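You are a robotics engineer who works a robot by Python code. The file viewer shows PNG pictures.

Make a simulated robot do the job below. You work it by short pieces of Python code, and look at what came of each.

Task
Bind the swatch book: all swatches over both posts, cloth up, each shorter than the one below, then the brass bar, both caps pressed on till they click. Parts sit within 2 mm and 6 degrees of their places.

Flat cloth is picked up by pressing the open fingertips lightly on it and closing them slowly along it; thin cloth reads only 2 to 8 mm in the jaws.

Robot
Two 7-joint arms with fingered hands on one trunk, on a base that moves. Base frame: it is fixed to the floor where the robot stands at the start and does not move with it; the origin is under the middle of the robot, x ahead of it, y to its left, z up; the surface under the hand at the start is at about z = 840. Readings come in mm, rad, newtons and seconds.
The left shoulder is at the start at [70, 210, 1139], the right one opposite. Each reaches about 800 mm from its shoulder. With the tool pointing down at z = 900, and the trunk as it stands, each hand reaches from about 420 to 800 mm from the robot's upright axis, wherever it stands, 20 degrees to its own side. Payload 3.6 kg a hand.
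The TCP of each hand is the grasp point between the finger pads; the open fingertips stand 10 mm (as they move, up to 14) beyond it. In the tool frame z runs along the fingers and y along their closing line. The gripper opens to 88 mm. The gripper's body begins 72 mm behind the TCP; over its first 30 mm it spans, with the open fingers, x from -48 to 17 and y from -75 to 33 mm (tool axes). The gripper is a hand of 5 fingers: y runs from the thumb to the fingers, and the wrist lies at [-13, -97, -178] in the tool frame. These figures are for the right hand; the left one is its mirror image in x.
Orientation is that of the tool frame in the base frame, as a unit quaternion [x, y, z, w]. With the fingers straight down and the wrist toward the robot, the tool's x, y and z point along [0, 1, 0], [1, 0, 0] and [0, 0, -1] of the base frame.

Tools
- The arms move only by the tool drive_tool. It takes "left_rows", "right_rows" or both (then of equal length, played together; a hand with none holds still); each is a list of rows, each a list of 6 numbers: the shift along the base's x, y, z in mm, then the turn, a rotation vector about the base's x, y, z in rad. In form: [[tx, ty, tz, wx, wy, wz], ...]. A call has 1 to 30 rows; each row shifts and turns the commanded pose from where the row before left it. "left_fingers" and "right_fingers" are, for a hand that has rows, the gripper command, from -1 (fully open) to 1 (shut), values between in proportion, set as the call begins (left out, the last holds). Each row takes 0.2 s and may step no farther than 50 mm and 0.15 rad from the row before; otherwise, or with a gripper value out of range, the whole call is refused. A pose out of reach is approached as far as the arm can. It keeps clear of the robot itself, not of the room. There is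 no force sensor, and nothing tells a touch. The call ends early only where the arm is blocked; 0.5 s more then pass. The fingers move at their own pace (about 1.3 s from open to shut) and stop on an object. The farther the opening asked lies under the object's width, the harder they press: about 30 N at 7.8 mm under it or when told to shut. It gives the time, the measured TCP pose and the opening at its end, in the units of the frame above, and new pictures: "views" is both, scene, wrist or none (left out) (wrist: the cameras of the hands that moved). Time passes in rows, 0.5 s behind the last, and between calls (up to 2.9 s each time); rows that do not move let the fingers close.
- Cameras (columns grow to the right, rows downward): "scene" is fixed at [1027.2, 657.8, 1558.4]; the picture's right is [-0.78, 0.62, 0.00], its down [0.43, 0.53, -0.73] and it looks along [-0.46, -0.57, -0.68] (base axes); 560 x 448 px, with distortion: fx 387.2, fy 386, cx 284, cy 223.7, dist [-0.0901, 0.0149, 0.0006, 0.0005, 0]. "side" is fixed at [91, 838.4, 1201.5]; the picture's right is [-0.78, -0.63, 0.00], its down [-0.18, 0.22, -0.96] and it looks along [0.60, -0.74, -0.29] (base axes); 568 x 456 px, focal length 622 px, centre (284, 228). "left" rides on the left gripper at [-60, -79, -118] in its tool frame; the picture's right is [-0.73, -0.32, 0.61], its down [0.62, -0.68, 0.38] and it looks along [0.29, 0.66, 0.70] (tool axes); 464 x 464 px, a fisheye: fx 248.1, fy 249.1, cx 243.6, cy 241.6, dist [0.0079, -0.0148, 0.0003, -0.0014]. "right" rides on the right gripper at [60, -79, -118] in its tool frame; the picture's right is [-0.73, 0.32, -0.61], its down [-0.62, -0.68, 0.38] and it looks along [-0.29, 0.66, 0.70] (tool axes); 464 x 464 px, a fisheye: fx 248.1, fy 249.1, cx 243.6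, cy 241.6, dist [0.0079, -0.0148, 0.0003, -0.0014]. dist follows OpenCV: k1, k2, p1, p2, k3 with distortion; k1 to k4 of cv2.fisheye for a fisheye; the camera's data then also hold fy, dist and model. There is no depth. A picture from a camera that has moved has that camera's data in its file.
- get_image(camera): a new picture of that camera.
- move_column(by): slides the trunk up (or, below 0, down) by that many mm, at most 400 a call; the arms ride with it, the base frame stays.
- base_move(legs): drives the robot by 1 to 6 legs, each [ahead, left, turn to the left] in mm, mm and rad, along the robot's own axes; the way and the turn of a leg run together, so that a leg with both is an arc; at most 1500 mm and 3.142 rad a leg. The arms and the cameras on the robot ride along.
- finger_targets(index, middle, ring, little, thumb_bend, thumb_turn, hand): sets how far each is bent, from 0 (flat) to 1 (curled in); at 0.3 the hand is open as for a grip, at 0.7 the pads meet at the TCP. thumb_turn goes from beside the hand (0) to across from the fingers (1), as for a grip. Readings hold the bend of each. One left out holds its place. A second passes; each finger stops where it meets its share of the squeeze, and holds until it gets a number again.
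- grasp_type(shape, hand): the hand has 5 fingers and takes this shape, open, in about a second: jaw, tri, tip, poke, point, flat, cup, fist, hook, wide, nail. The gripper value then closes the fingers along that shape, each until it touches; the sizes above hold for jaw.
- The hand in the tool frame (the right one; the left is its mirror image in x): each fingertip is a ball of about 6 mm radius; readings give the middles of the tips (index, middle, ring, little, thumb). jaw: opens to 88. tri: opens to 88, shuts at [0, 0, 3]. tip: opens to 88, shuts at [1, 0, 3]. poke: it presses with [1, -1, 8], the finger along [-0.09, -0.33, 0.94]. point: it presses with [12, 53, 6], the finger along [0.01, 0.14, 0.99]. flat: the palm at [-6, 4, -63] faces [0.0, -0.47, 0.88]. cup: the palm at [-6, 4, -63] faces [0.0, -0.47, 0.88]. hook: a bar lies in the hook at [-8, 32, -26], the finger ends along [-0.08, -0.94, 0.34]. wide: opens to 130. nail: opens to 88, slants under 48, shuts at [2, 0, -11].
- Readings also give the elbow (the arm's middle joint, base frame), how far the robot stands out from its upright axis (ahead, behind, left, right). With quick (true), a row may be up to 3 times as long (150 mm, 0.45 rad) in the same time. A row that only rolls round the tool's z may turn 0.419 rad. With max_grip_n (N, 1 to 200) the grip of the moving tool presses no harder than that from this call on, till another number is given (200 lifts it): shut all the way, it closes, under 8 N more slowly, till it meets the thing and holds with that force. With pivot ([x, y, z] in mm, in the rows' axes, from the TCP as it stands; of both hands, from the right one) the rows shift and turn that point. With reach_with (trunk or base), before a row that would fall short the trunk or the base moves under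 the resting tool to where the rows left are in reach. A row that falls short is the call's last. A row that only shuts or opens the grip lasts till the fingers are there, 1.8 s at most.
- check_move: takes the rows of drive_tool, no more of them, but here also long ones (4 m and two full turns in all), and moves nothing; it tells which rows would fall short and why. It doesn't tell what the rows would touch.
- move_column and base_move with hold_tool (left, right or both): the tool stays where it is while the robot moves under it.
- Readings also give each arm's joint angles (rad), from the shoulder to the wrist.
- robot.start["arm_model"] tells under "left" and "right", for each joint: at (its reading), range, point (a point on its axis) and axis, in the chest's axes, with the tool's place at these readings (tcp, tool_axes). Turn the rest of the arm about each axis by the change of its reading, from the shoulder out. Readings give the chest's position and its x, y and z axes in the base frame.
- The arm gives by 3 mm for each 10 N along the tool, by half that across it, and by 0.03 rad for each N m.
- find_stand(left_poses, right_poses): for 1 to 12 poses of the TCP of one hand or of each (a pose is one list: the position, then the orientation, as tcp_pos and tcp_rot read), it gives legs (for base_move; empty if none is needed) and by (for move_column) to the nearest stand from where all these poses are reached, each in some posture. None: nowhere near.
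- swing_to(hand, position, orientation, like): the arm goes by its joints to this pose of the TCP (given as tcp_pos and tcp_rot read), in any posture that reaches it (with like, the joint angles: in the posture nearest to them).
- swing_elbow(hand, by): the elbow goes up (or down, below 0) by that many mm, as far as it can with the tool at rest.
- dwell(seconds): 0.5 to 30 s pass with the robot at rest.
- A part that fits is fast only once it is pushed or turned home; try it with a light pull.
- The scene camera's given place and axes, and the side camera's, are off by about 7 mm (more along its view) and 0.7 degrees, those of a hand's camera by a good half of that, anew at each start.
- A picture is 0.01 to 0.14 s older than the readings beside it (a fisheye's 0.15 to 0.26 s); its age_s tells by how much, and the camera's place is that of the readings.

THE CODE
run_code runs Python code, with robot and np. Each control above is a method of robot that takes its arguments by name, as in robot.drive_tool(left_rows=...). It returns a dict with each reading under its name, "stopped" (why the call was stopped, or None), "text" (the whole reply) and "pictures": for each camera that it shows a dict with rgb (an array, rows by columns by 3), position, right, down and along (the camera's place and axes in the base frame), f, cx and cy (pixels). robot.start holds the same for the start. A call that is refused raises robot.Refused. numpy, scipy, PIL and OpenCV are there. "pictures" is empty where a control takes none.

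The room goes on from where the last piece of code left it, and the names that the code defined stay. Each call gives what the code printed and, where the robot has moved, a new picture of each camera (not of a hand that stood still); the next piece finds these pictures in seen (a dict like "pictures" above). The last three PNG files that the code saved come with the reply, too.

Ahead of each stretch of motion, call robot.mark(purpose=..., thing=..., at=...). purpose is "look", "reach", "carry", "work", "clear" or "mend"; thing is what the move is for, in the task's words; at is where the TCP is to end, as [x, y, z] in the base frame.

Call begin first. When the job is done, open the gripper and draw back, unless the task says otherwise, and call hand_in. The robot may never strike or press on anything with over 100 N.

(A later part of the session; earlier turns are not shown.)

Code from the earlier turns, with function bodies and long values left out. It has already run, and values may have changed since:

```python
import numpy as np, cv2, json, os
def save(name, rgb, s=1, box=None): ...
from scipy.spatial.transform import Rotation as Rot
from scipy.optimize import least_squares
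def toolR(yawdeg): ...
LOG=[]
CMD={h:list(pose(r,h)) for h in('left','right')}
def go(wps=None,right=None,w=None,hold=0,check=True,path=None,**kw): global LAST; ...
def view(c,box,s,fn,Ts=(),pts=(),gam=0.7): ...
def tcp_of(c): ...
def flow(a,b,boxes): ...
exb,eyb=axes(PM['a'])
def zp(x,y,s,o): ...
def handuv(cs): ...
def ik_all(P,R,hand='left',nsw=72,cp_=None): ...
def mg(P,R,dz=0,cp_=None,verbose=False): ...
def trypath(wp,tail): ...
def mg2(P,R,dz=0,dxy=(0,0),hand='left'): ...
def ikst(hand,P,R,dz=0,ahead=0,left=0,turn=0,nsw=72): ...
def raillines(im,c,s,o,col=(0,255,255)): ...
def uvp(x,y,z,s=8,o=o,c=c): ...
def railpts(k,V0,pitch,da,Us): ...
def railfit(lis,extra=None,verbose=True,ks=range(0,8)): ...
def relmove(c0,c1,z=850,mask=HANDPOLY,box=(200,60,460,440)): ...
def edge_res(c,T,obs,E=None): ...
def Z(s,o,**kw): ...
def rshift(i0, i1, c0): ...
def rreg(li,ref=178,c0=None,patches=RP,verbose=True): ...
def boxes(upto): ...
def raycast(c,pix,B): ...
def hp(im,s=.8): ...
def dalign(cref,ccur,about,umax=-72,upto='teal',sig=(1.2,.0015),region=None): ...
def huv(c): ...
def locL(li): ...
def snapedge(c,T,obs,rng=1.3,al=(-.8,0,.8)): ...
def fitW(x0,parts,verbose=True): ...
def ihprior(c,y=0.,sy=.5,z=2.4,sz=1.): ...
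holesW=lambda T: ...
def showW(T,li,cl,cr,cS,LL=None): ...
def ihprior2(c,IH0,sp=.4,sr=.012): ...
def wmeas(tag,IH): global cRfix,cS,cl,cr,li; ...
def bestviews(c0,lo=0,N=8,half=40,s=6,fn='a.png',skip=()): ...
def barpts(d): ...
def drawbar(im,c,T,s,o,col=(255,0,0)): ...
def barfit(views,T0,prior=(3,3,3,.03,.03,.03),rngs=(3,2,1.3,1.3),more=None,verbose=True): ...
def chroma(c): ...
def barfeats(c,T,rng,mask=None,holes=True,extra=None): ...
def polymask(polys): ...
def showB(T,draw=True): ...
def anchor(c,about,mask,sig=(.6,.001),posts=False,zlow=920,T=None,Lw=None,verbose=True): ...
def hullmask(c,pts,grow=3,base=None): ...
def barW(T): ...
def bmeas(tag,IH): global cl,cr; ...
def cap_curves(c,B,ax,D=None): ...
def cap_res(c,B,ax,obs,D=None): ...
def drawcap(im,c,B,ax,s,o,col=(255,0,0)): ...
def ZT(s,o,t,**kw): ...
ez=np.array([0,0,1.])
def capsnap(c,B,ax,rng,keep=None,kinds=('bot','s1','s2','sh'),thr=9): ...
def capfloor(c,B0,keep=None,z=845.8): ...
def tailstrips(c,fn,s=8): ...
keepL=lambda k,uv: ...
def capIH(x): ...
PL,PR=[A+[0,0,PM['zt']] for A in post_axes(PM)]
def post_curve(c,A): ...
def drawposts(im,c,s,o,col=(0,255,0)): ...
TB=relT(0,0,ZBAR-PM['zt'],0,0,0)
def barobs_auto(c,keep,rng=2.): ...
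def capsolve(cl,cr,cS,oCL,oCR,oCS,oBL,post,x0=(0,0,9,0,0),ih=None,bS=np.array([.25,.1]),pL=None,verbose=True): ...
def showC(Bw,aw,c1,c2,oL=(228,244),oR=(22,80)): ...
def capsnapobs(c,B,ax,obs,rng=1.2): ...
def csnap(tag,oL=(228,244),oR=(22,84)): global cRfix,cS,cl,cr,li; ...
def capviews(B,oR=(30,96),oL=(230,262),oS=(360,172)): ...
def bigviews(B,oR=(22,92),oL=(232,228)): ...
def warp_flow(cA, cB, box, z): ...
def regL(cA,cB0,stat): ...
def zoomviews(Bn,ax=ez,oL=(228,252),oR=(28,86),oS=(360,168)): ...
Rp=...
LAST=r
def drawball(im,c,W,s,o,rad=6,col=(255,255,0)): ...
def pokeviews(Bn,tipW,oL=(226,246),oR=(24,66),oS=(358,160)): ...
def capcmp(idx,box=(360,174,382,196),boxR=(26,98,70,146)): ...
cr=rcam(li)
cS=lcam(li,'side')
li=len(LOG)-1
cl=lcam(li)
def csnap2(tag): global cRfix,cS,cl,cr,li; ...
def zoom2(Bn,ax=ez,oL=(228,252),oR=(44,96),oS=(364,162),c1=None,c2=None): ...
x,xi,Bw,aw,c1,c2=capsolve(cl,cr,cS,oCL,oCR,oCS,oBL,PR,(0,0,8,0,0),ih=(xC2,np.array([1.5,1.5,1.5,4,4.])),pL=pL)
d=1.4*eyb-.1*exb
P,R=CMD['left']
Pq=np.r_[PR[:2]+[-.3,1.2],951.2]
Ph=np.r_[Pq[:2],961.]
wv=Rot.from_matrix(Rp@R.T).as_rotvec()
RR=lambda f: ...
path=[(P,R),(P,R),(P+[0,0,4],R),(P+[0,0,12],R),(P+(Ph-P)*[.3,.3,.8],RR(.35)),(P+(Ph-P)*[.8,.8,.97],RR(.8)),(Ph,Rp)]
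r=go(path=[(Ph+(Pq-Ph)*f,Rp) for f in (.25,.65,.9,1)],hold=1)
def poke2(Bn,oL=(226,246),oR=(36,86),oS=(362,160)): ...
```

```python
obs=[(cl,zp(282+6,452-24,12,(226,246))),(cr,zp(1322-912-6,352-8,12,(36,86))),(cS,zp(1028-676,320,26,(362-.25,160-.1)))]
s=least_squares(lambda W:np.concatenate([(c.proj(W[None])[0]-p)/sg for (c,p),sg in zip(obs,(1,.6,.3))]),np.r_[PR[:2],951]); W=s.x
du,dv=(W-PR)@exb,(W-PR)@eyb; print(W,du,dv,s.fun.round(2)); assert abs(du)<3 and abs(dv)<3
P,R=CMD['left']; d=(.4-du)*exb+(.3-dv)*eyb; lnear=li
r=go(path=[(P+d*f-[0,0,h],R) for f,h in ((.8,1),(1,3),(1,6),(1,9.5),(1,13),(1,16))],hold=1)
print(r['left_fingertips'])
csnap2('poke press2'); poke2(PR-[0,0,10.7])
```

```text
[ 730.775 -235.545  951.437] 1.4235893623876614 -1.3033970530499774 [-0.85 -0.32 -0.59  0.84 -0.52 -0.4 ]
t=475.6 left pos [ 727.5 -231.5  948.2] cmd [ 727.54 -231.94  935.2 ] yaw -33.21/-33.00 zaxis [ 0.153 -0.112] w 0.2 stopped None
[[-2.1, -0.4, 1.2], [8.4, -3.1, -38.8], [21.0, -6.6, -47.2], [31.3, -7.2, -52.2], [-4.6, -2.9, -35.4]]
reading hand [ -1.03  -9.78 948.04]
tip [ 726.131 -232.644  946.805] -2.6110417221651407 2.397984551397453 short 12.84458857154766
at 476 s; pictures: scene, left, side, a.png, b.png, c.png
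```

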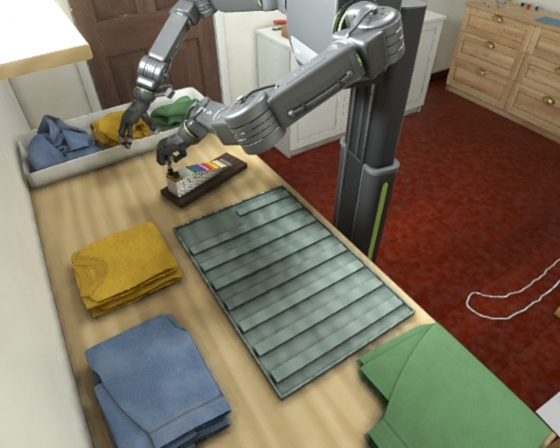

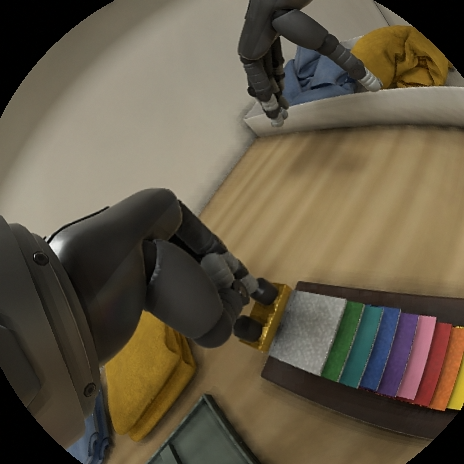

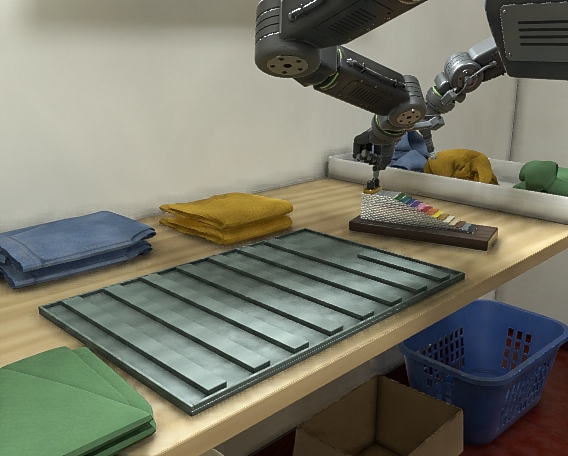

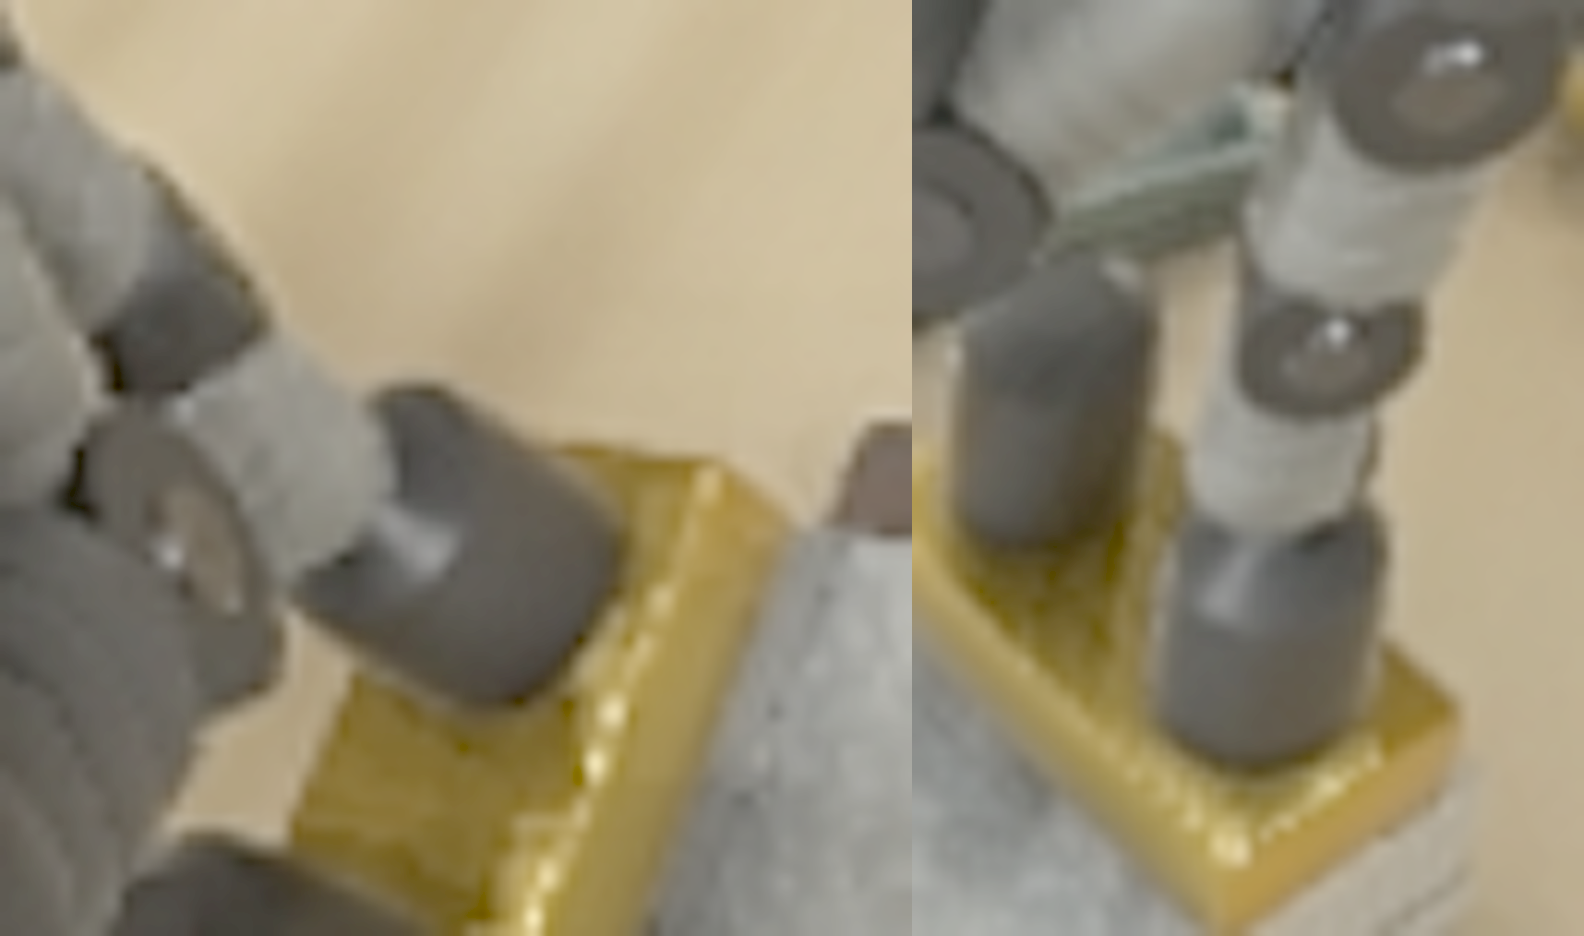

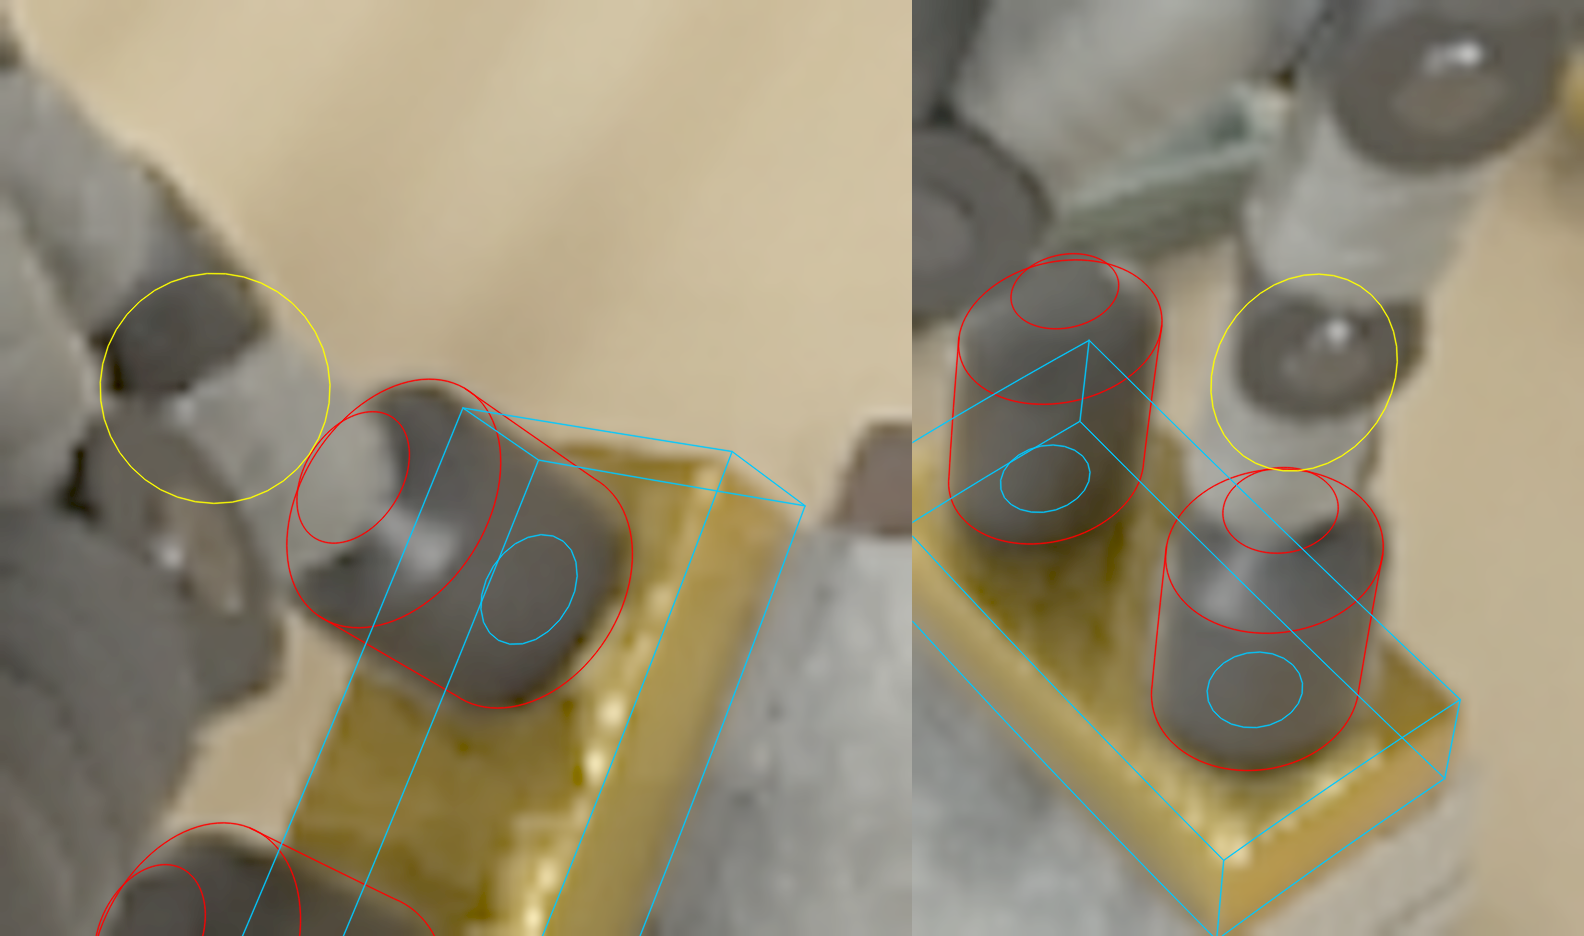

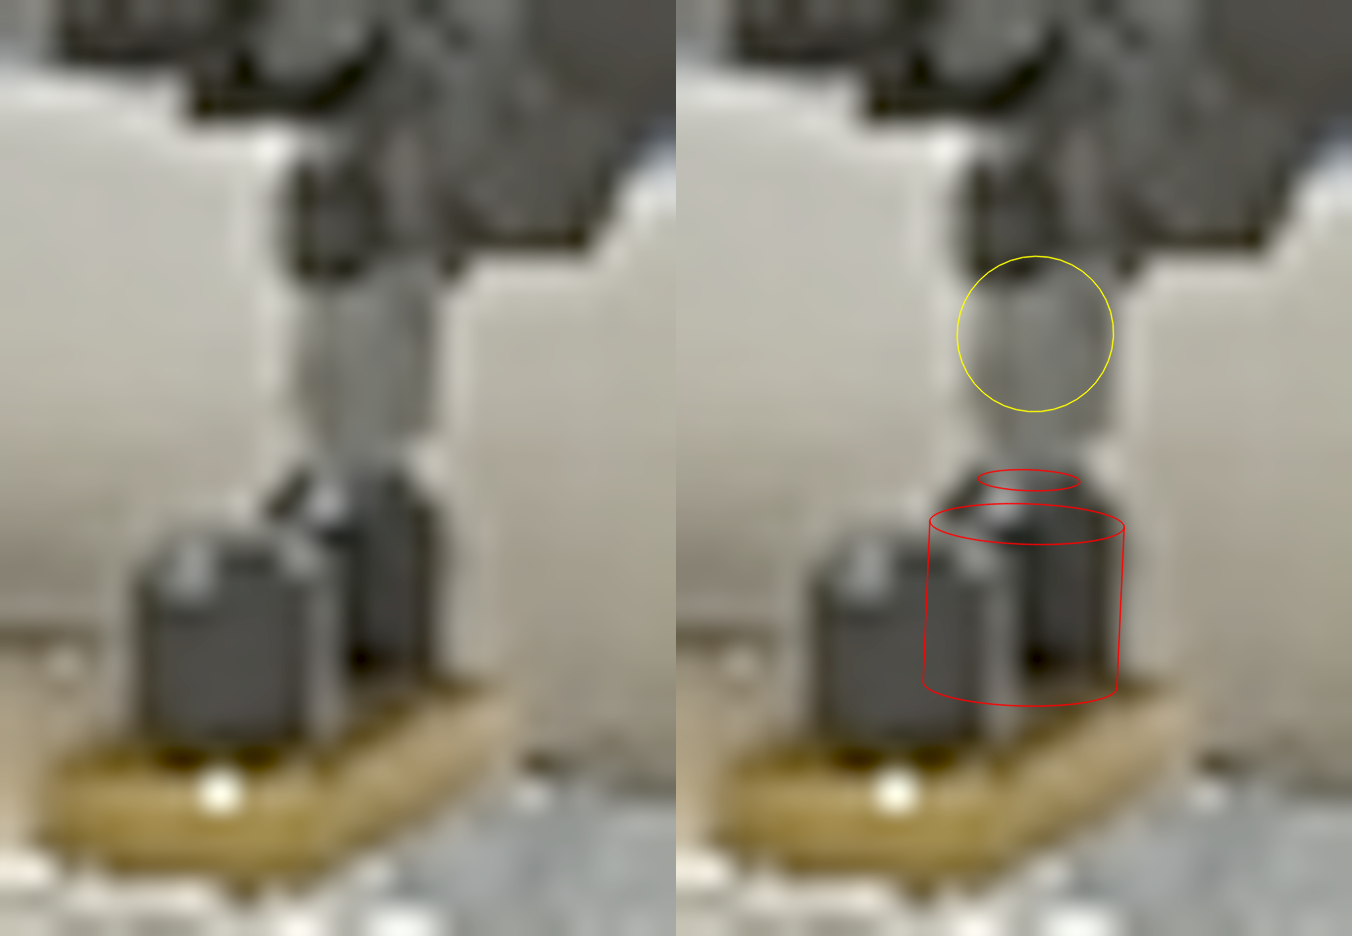

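```python
P,R=CMD['left']; lpress=li
Rt=toolR(-26); Pt=np.r_[PR[:2],958.]-Rt@np.array([-.3,1.6,0])-np.array([-.4,-.2,0]); print(Pt)
robot.mark(purpose='reach',thing='second cap, to check it with a light pull',at=[float(v) for v in np.r_[Pt[:2],935].round(1)])
wv=Rot.from_matrix(Rt@R.T).as_rotvec(); RR=lambda f:Rot.from_rotvec(wv*f).as_matrix()@R
r=go(path=[(P+[0,0,6],R),(P+[0,0,14],R),(P+(Pt-P)*[.4,.4,.84],RR(.35)),(P+(Pt-P)*[.8,.8,.96],RR(.75)),(Pt,Rt)],hold=1)
csnap2('poke off cap2'); poke2(PR-[0,0,10.1])
capcmp([lnear,lpress,li],box=(362,172,386,194),boxR=(30,98,78,156))
```

```text
[ 728.23  -233.353  958.   ]
t=477.1 left pos [ 727.7 -232.3  961.5] cmd [ 728.23 -233.35  958.  ] yaw -26.09/-26.00 zaxis [ 0.003 -0.008] w 0.2 stopped None
reading hand [  0.22 -11.33 960.39]
tip [ 727.973 -233.81   957.397] -1.0137548137845567 0.9149761047742946 short 2.3880058331371856
at 477 s; pictures: scene, left, side, b.png, c.png, a.png
```

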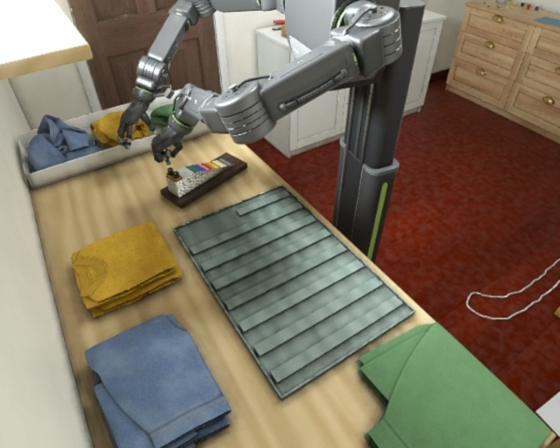

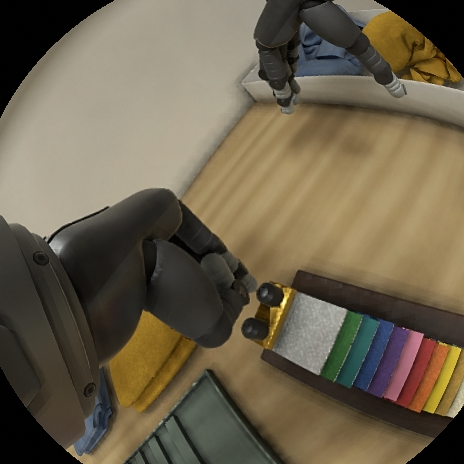

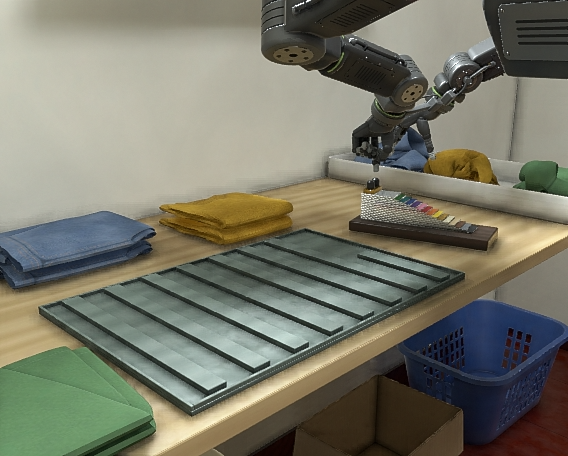

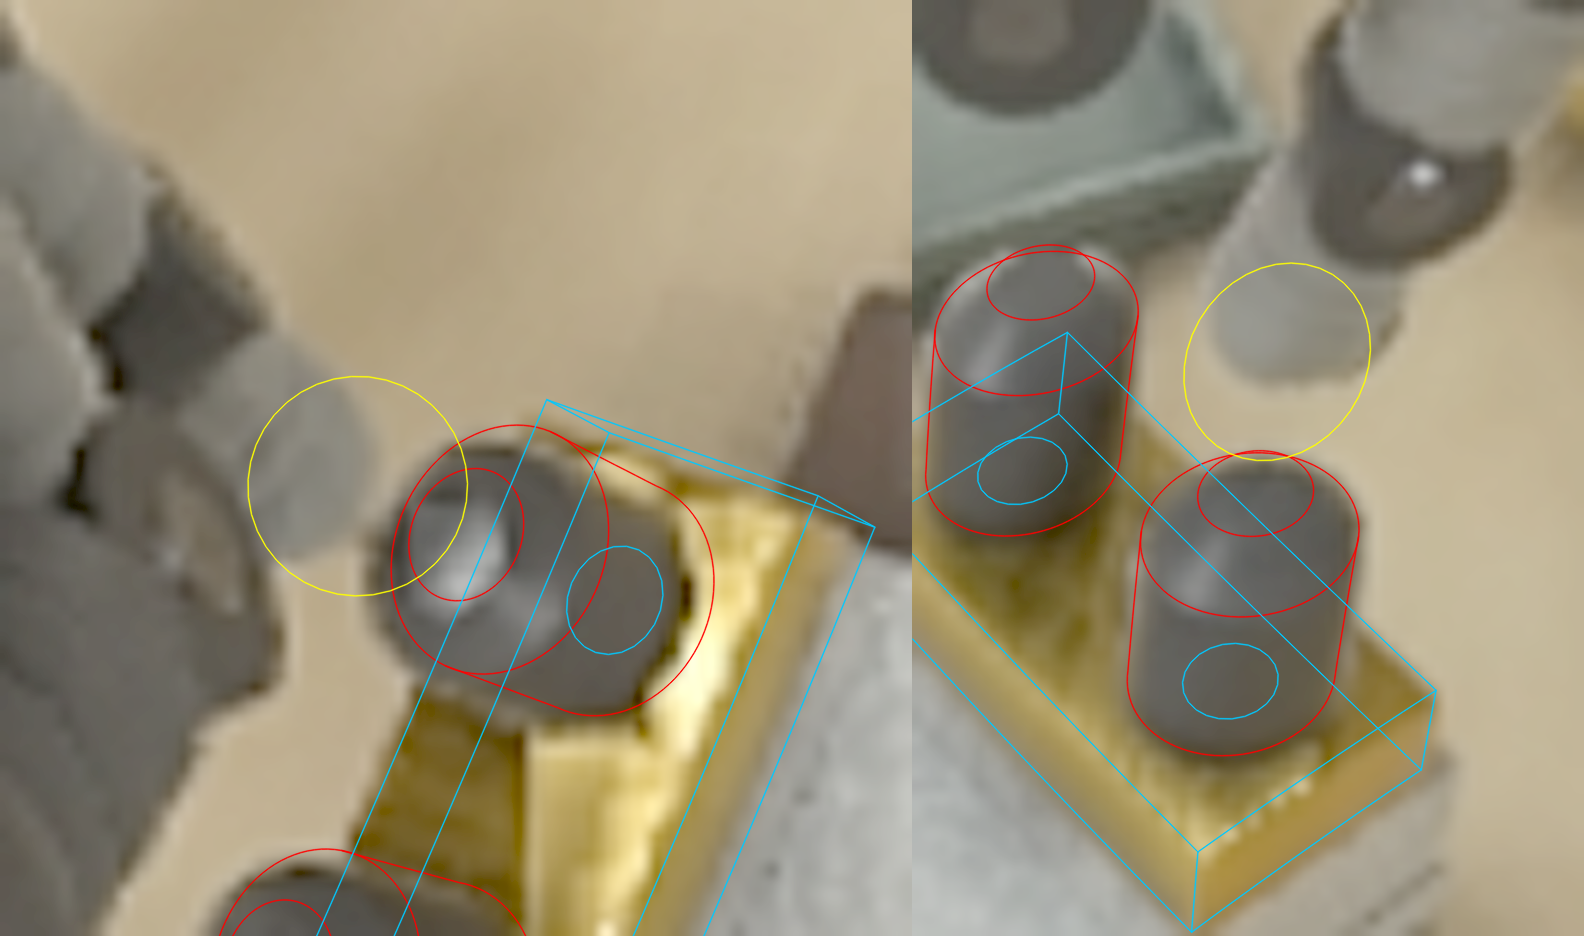

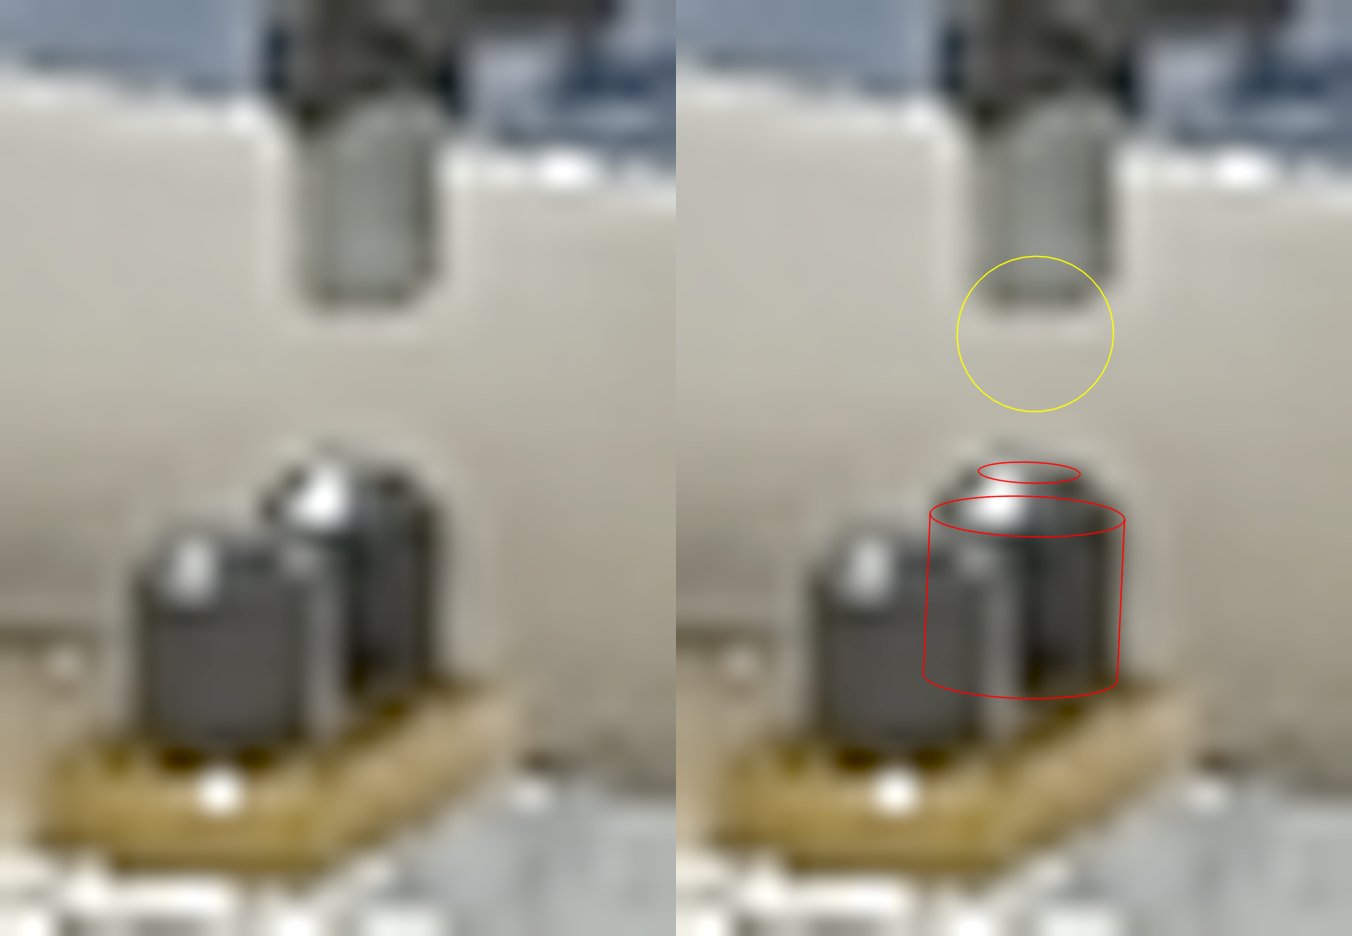

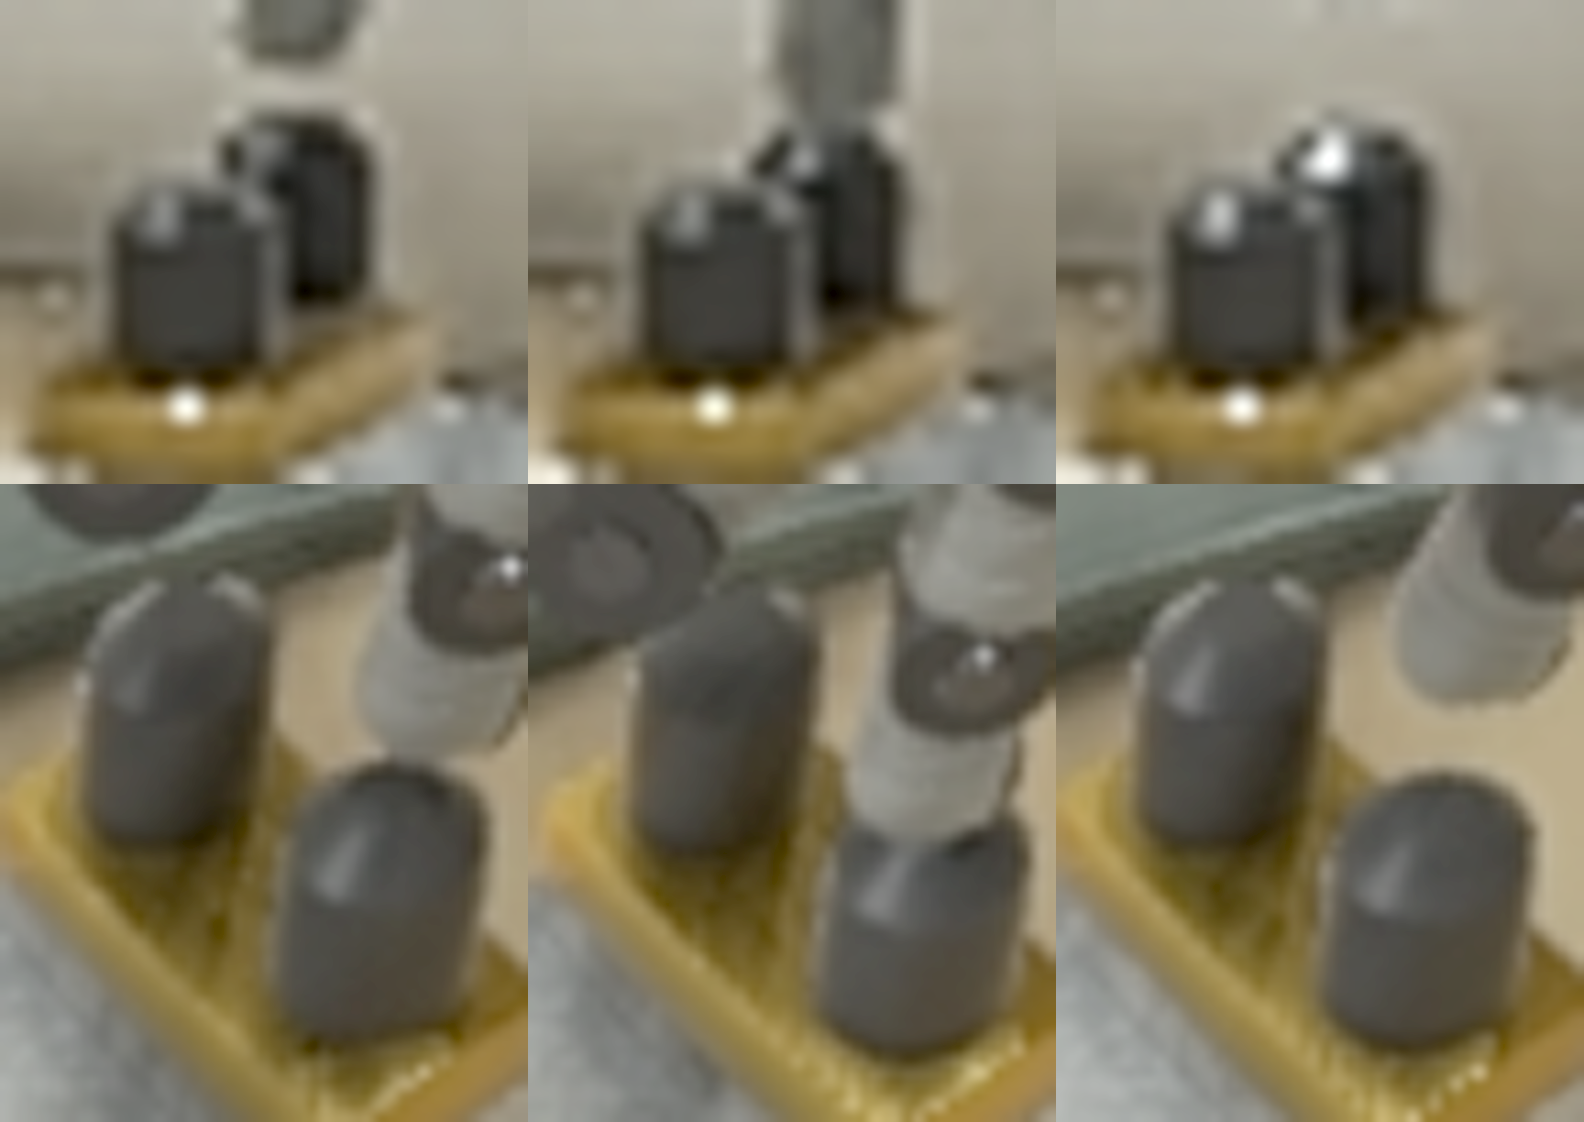

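```python
r=robot.grasp_type(shape='tri',hand='left')
P,R=CMD['left']; Pg=np.r_[P[:2]+(.2*exb+.2*eyb)[:2],935.]
r=go(path=[(P+(Pg-P)*f,R) for f in (.05,.15,.27,.4,.55,.72,.88,.97,1)],w=22,hold=0,max_grip_n=3)
print(r['left_gripper_width'],r['left_fingertips'])
csnap2('around cap2'); la=li
P,R=CMD['left']
robot.mark(purpose='work',thing='second cap, light pull to check the click',at=[float(v) for v in (P+[0,0,3]).round(1)])
r=go(path=[(P,R)],w=8,max_grip_n=3)
print(r['left_gripper_width'],r['left_fingertips'])
csnap2('pinch cap2 light'); l0=li
if r['left_gripper_width']<16:
    r=go(path=[(P+[0,0,1.4],R),(P+[0,0,2.8],R)],hold=1)
    print(r['left_gripper_width'],r['left_fingertips'])
    csnap2('pull cap2 light')
A=LOG[l0][2]; B=LOG[li][2]
print('right cam: hand',flow(A['right']['rgb'],B['right']['rgb'],[(30,80,56,112),(76,100,104,134),(70,50,110,90)]).round(2).tolist(),'cap',flow(A['right']['rgb'],B['right']['rgb'],[(54,122,70,150)]).round(2).tolist(),'bar',flow(A['right']['rgb'],B['right']['rgb'],[(52,150,86,170),(72,165,112,215)]).round(2).tolist())
print('side: hand',flow(A['side']['rgb'],B['side']['rgb'],[(352,125,398,165),(370,85,425,130)]).round(2).tolist())
zoom2(PR-[0,0,10.1],oR=(44,104),oS=(364,166)); capcmp([la,l0,li],box=(362,172,386,194),boxR=(36,104,84,162))
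```

```text
t=480.6 left pos [ 726.3 -233.4  936. ] cmd [ 728.39 -233.12  935.  ] yaw -26.15/-26.00 zaxis [ 0.003 -0.008] w 22.5 stopped None
22.5 [[-6.6, 17.0, 3.4], [6.7, 16.9, 2.8], [21.4, -5.3, -45.9], [31.3, -7.2, -52.2], [0.2, -17.5, 2.5]]
reading hand [ -1.19 -11.72 937.14]
t=481.9 left pos [ 726.4 -233.4  935.8] cmd [ 728.39 -233.12  935.  ] yaw -26.09/-26.00 zaxis [ 0.003 -0.008] w 12.9 stopped None
12.9 [[-7.7, 11.7, 3.5], [6.9, 12.1, 3.4], [21.6, -6.1, -50.5], [29.5, -6.9, -55.3], [-0.3, -12.3, 2.3]]
reading hand [ -1.1  -11.7  936.93]
t=482.8 left pos [ 727.4 -233.3  938.3] cmd [ 728.39 -233.12  937.8 ] yaw -26.15/-26.00 zaxis [ 0.003 -0.008] w 12.2 stopped None
12.2 [[-7.7, 11.7, 3.5], [6.7, 11.4, 3.4], [21.4, -5.5, -51.0], [31.0, -5.6, -56.0], [-0.3, -12.3, 2.3]]
reading hand [ -1.86 -11.72 938.33]
right cam: hand [[0.42, -0.72, 0.92], [0.75, -1.24, 0.98], [0.58, -2.02, 0.92]] cap [[0.04, -0.13, 0.97]] bar [[-0.0, -0.04, 0.96], [-0.07, 0.01, 0.99]]
side: hand [[-0.11, -1.1, 0.94], [-0.08, -1.09, 0.96]]
at 483 s; pictures: scene, left, side, b.png, c.png, a.png
```

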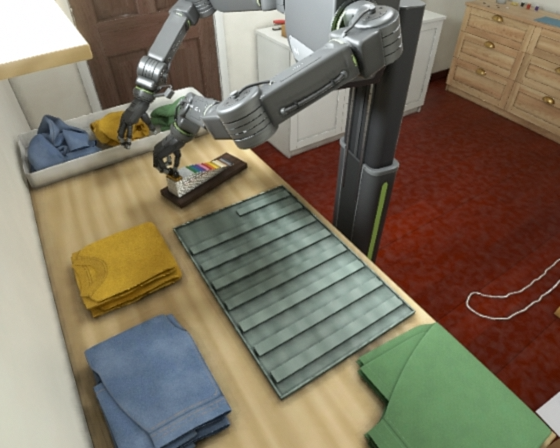

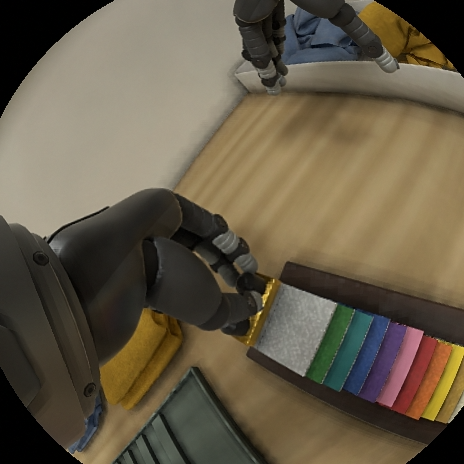

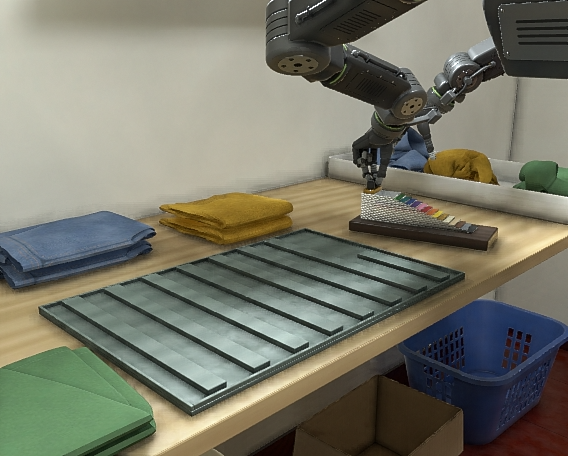

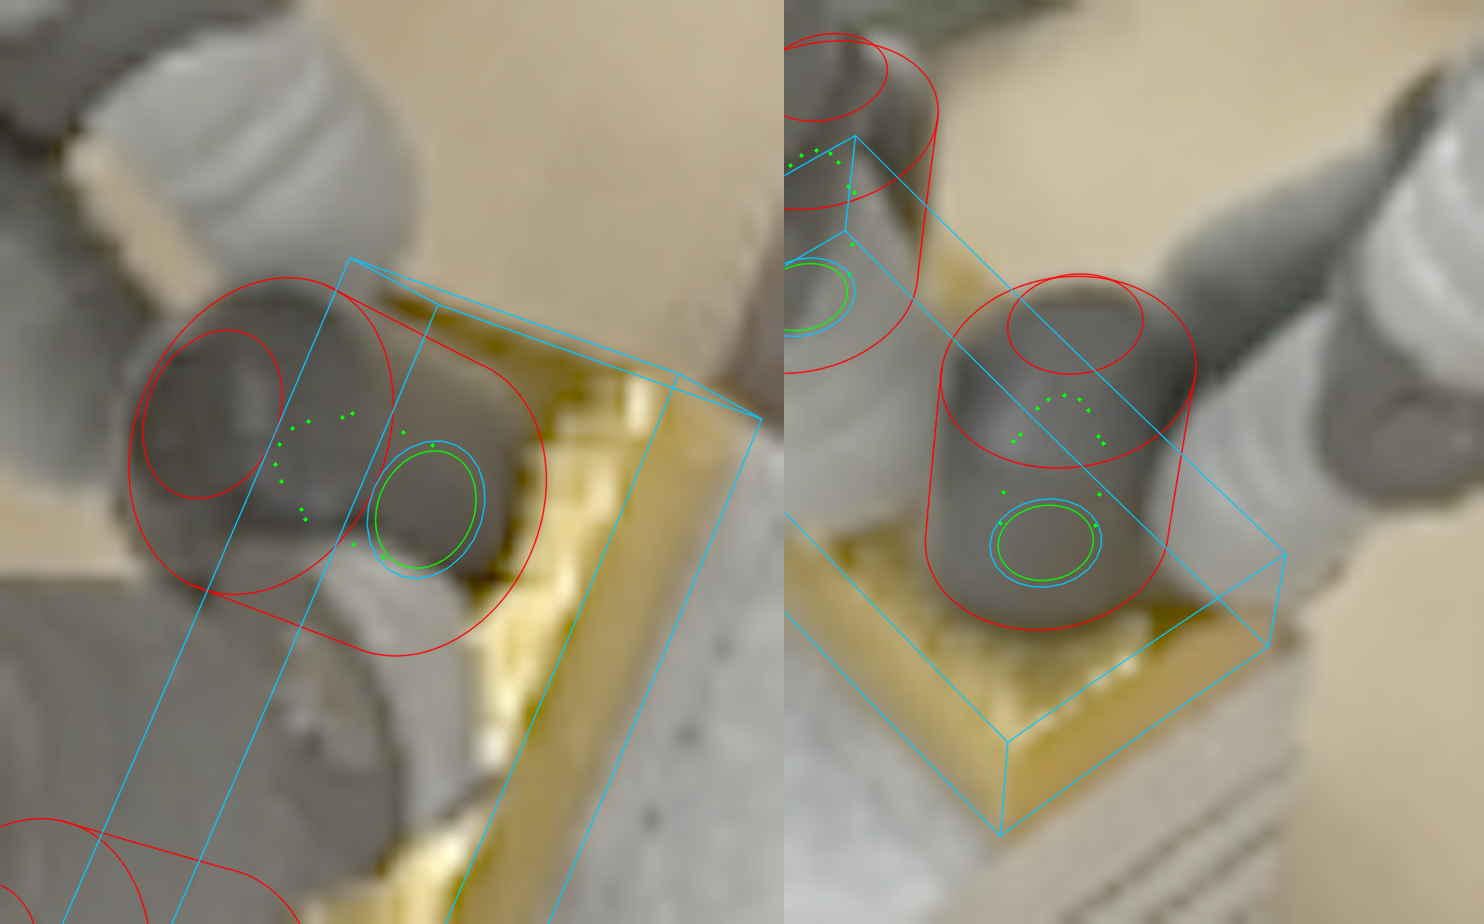

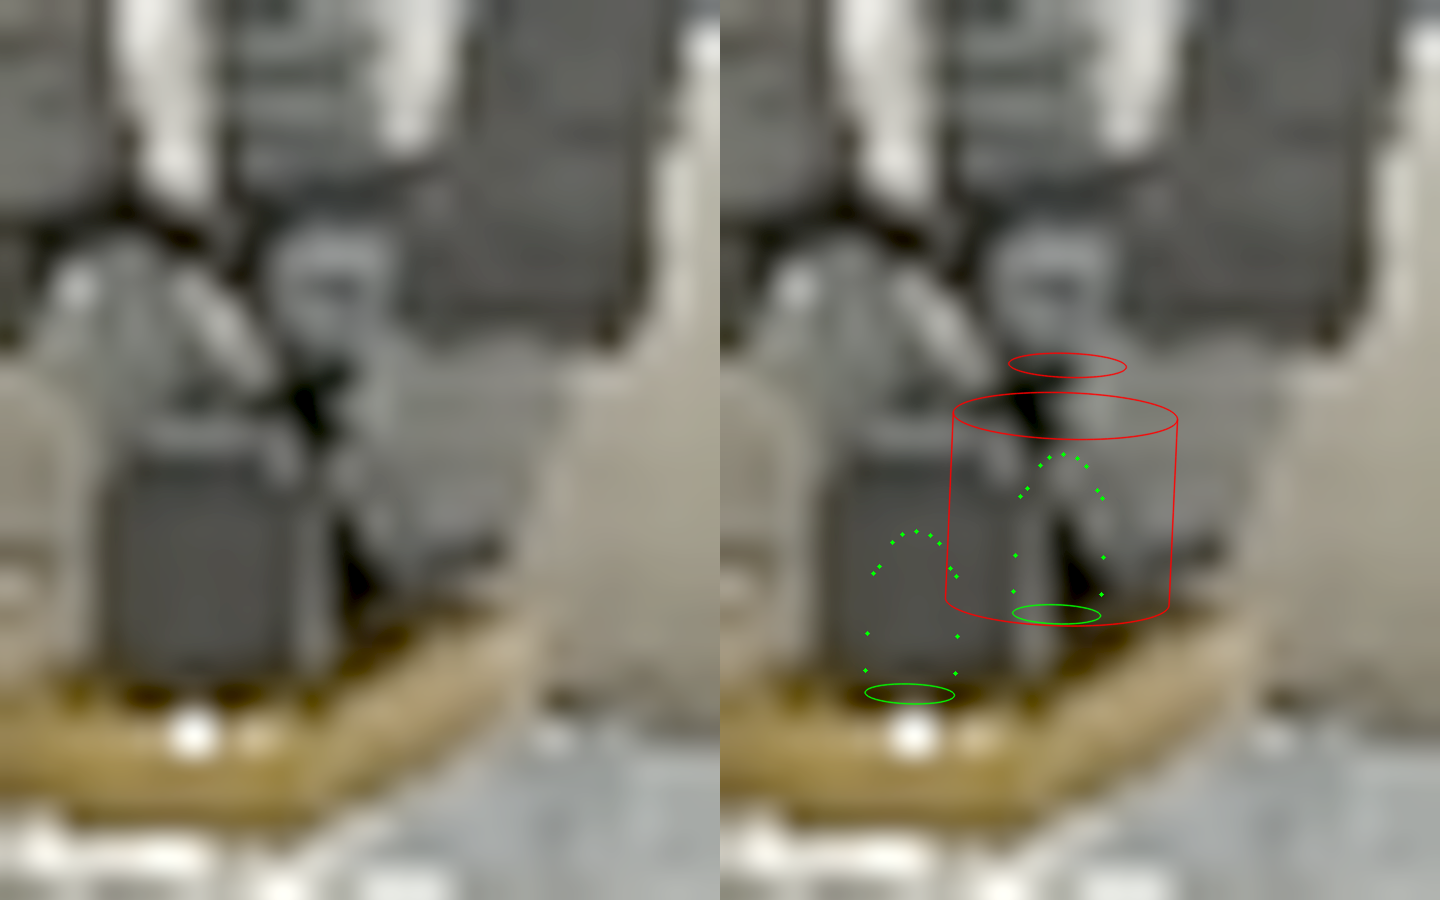

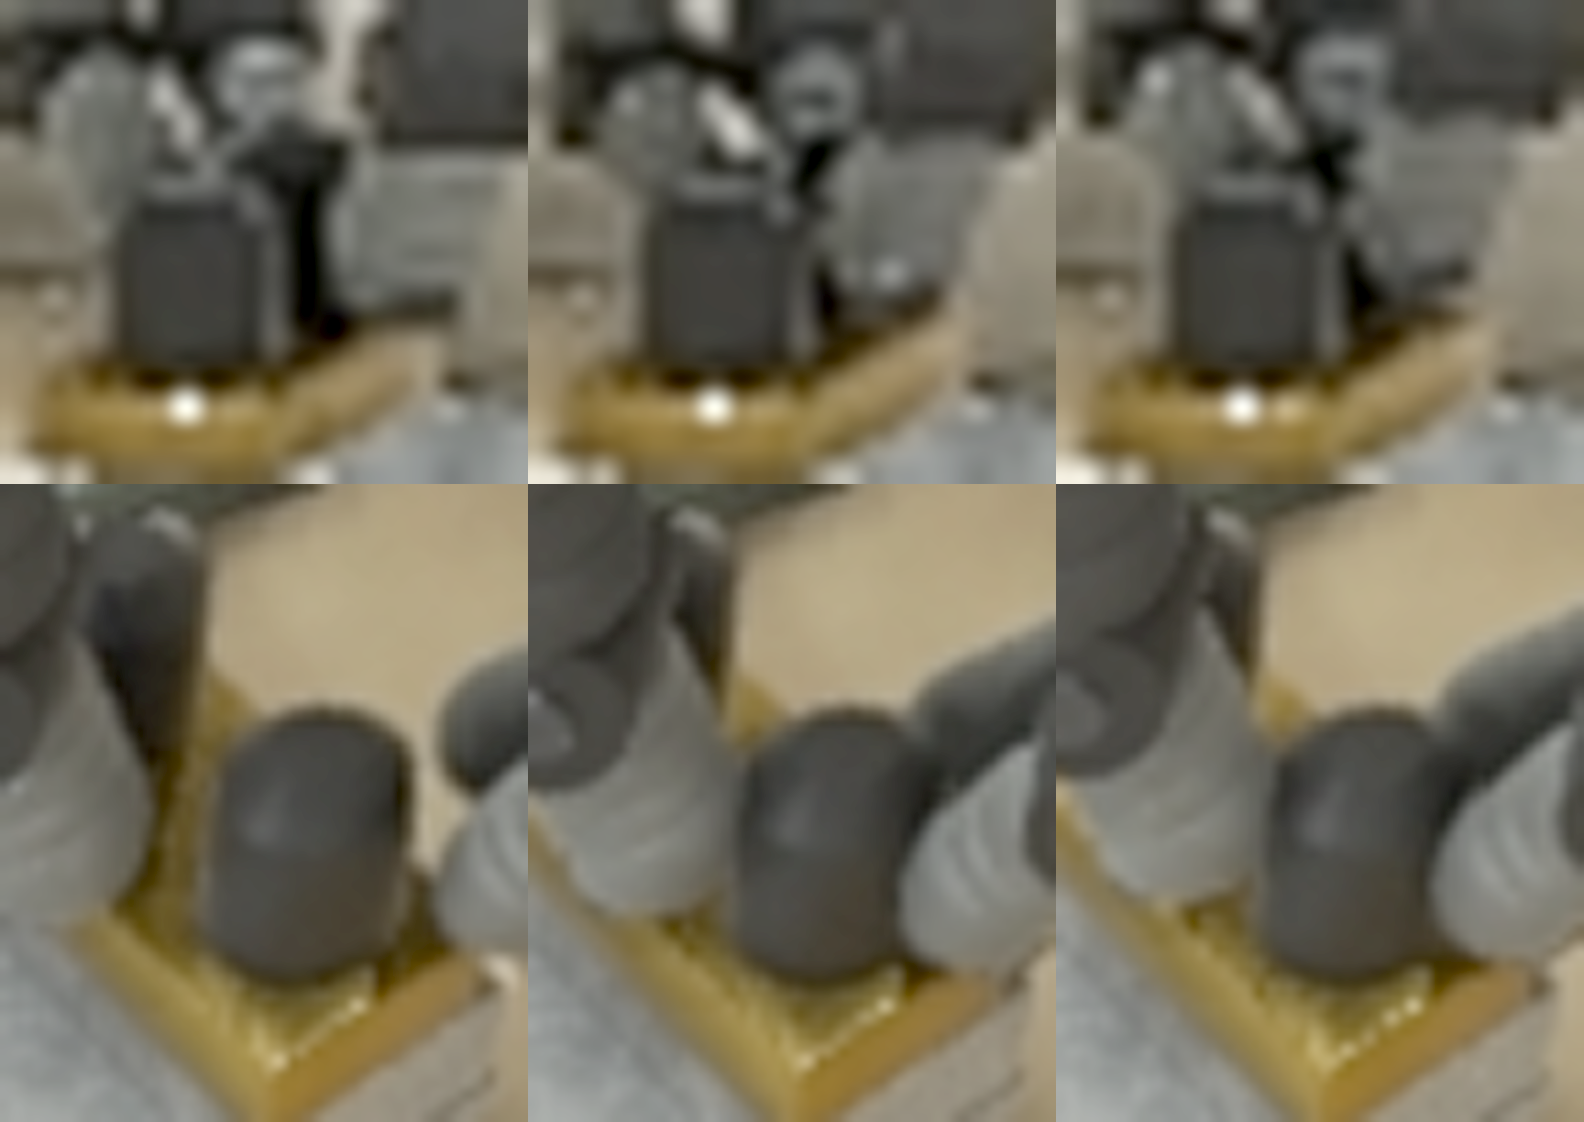

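```python
P,R=CMD['left']; l0=li
r=go(path=[(P,R),(P,R),(P,R),(P+[0,0,1.],R),(P+[0,0,2.],R)],hold=1,max_grip_n=5)
print(r['left_gripper_width'],r['left_fingertips'])
csnap2('pull cap2 b')
A=LOG[l0][2]; B=LOG[li][2]
print('right cam: hand',flow(A['right']['rgb'],B['right']['rgb'],[(30,80,56,112),(76,100,104,134),(70,50,110,90)]).round(2).tolist(),'cap',flow(A['right']['rgb'],B['right']['rgb'],[(54,122,70,150)]).round(2).tolist(),'bar',flow(A['right']['rgb'],B['right']['rgb'],[(52,150,86,170),(72,165,112,215)]).round(2).tolist())
print('side: hand',flow(A['side']['rgb'],B['side']['rgb'],[(352,125,398,165),(370,85,425,130)]).round(2).tolist())
capcmp([l0-1,l0,li],box=(362,172,386,194),boxR=(36,104,84,162))
```

```text
t=484.1 left pos [ 728.1 -232.3  939.6] cmd [ 728.39 -233.12  939.8 ] yaw -26.15/-26.00 zaxis [ 0.003 -0.008] w 11.9 stopped None
11.9 [[-7.5, 12.0, 2.6], [7.3, 9.6, 3.2], [20.7, -4.4, -52.6], [30.4, -5.7, -57.0], [-0.3, -11.3, 2.0]]
reading hand [ -2.19  -9.63 939.54]
right cam: hand [[0.34, -1.3, 0.89], [0.15, -2.1, 0.94], [-0.28, -2.65, 0.92]] cap [[0.09, -0.21, 0.94]] bar [[-0.17, 0.01, 0.96], [-0.02, -0.04, 1.0]]
side: hand [[-0.03, -0.67, 0.94], [-0.26, -0.56, 0.96]]
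at 484 s; pictures: scene, side, a.png
```

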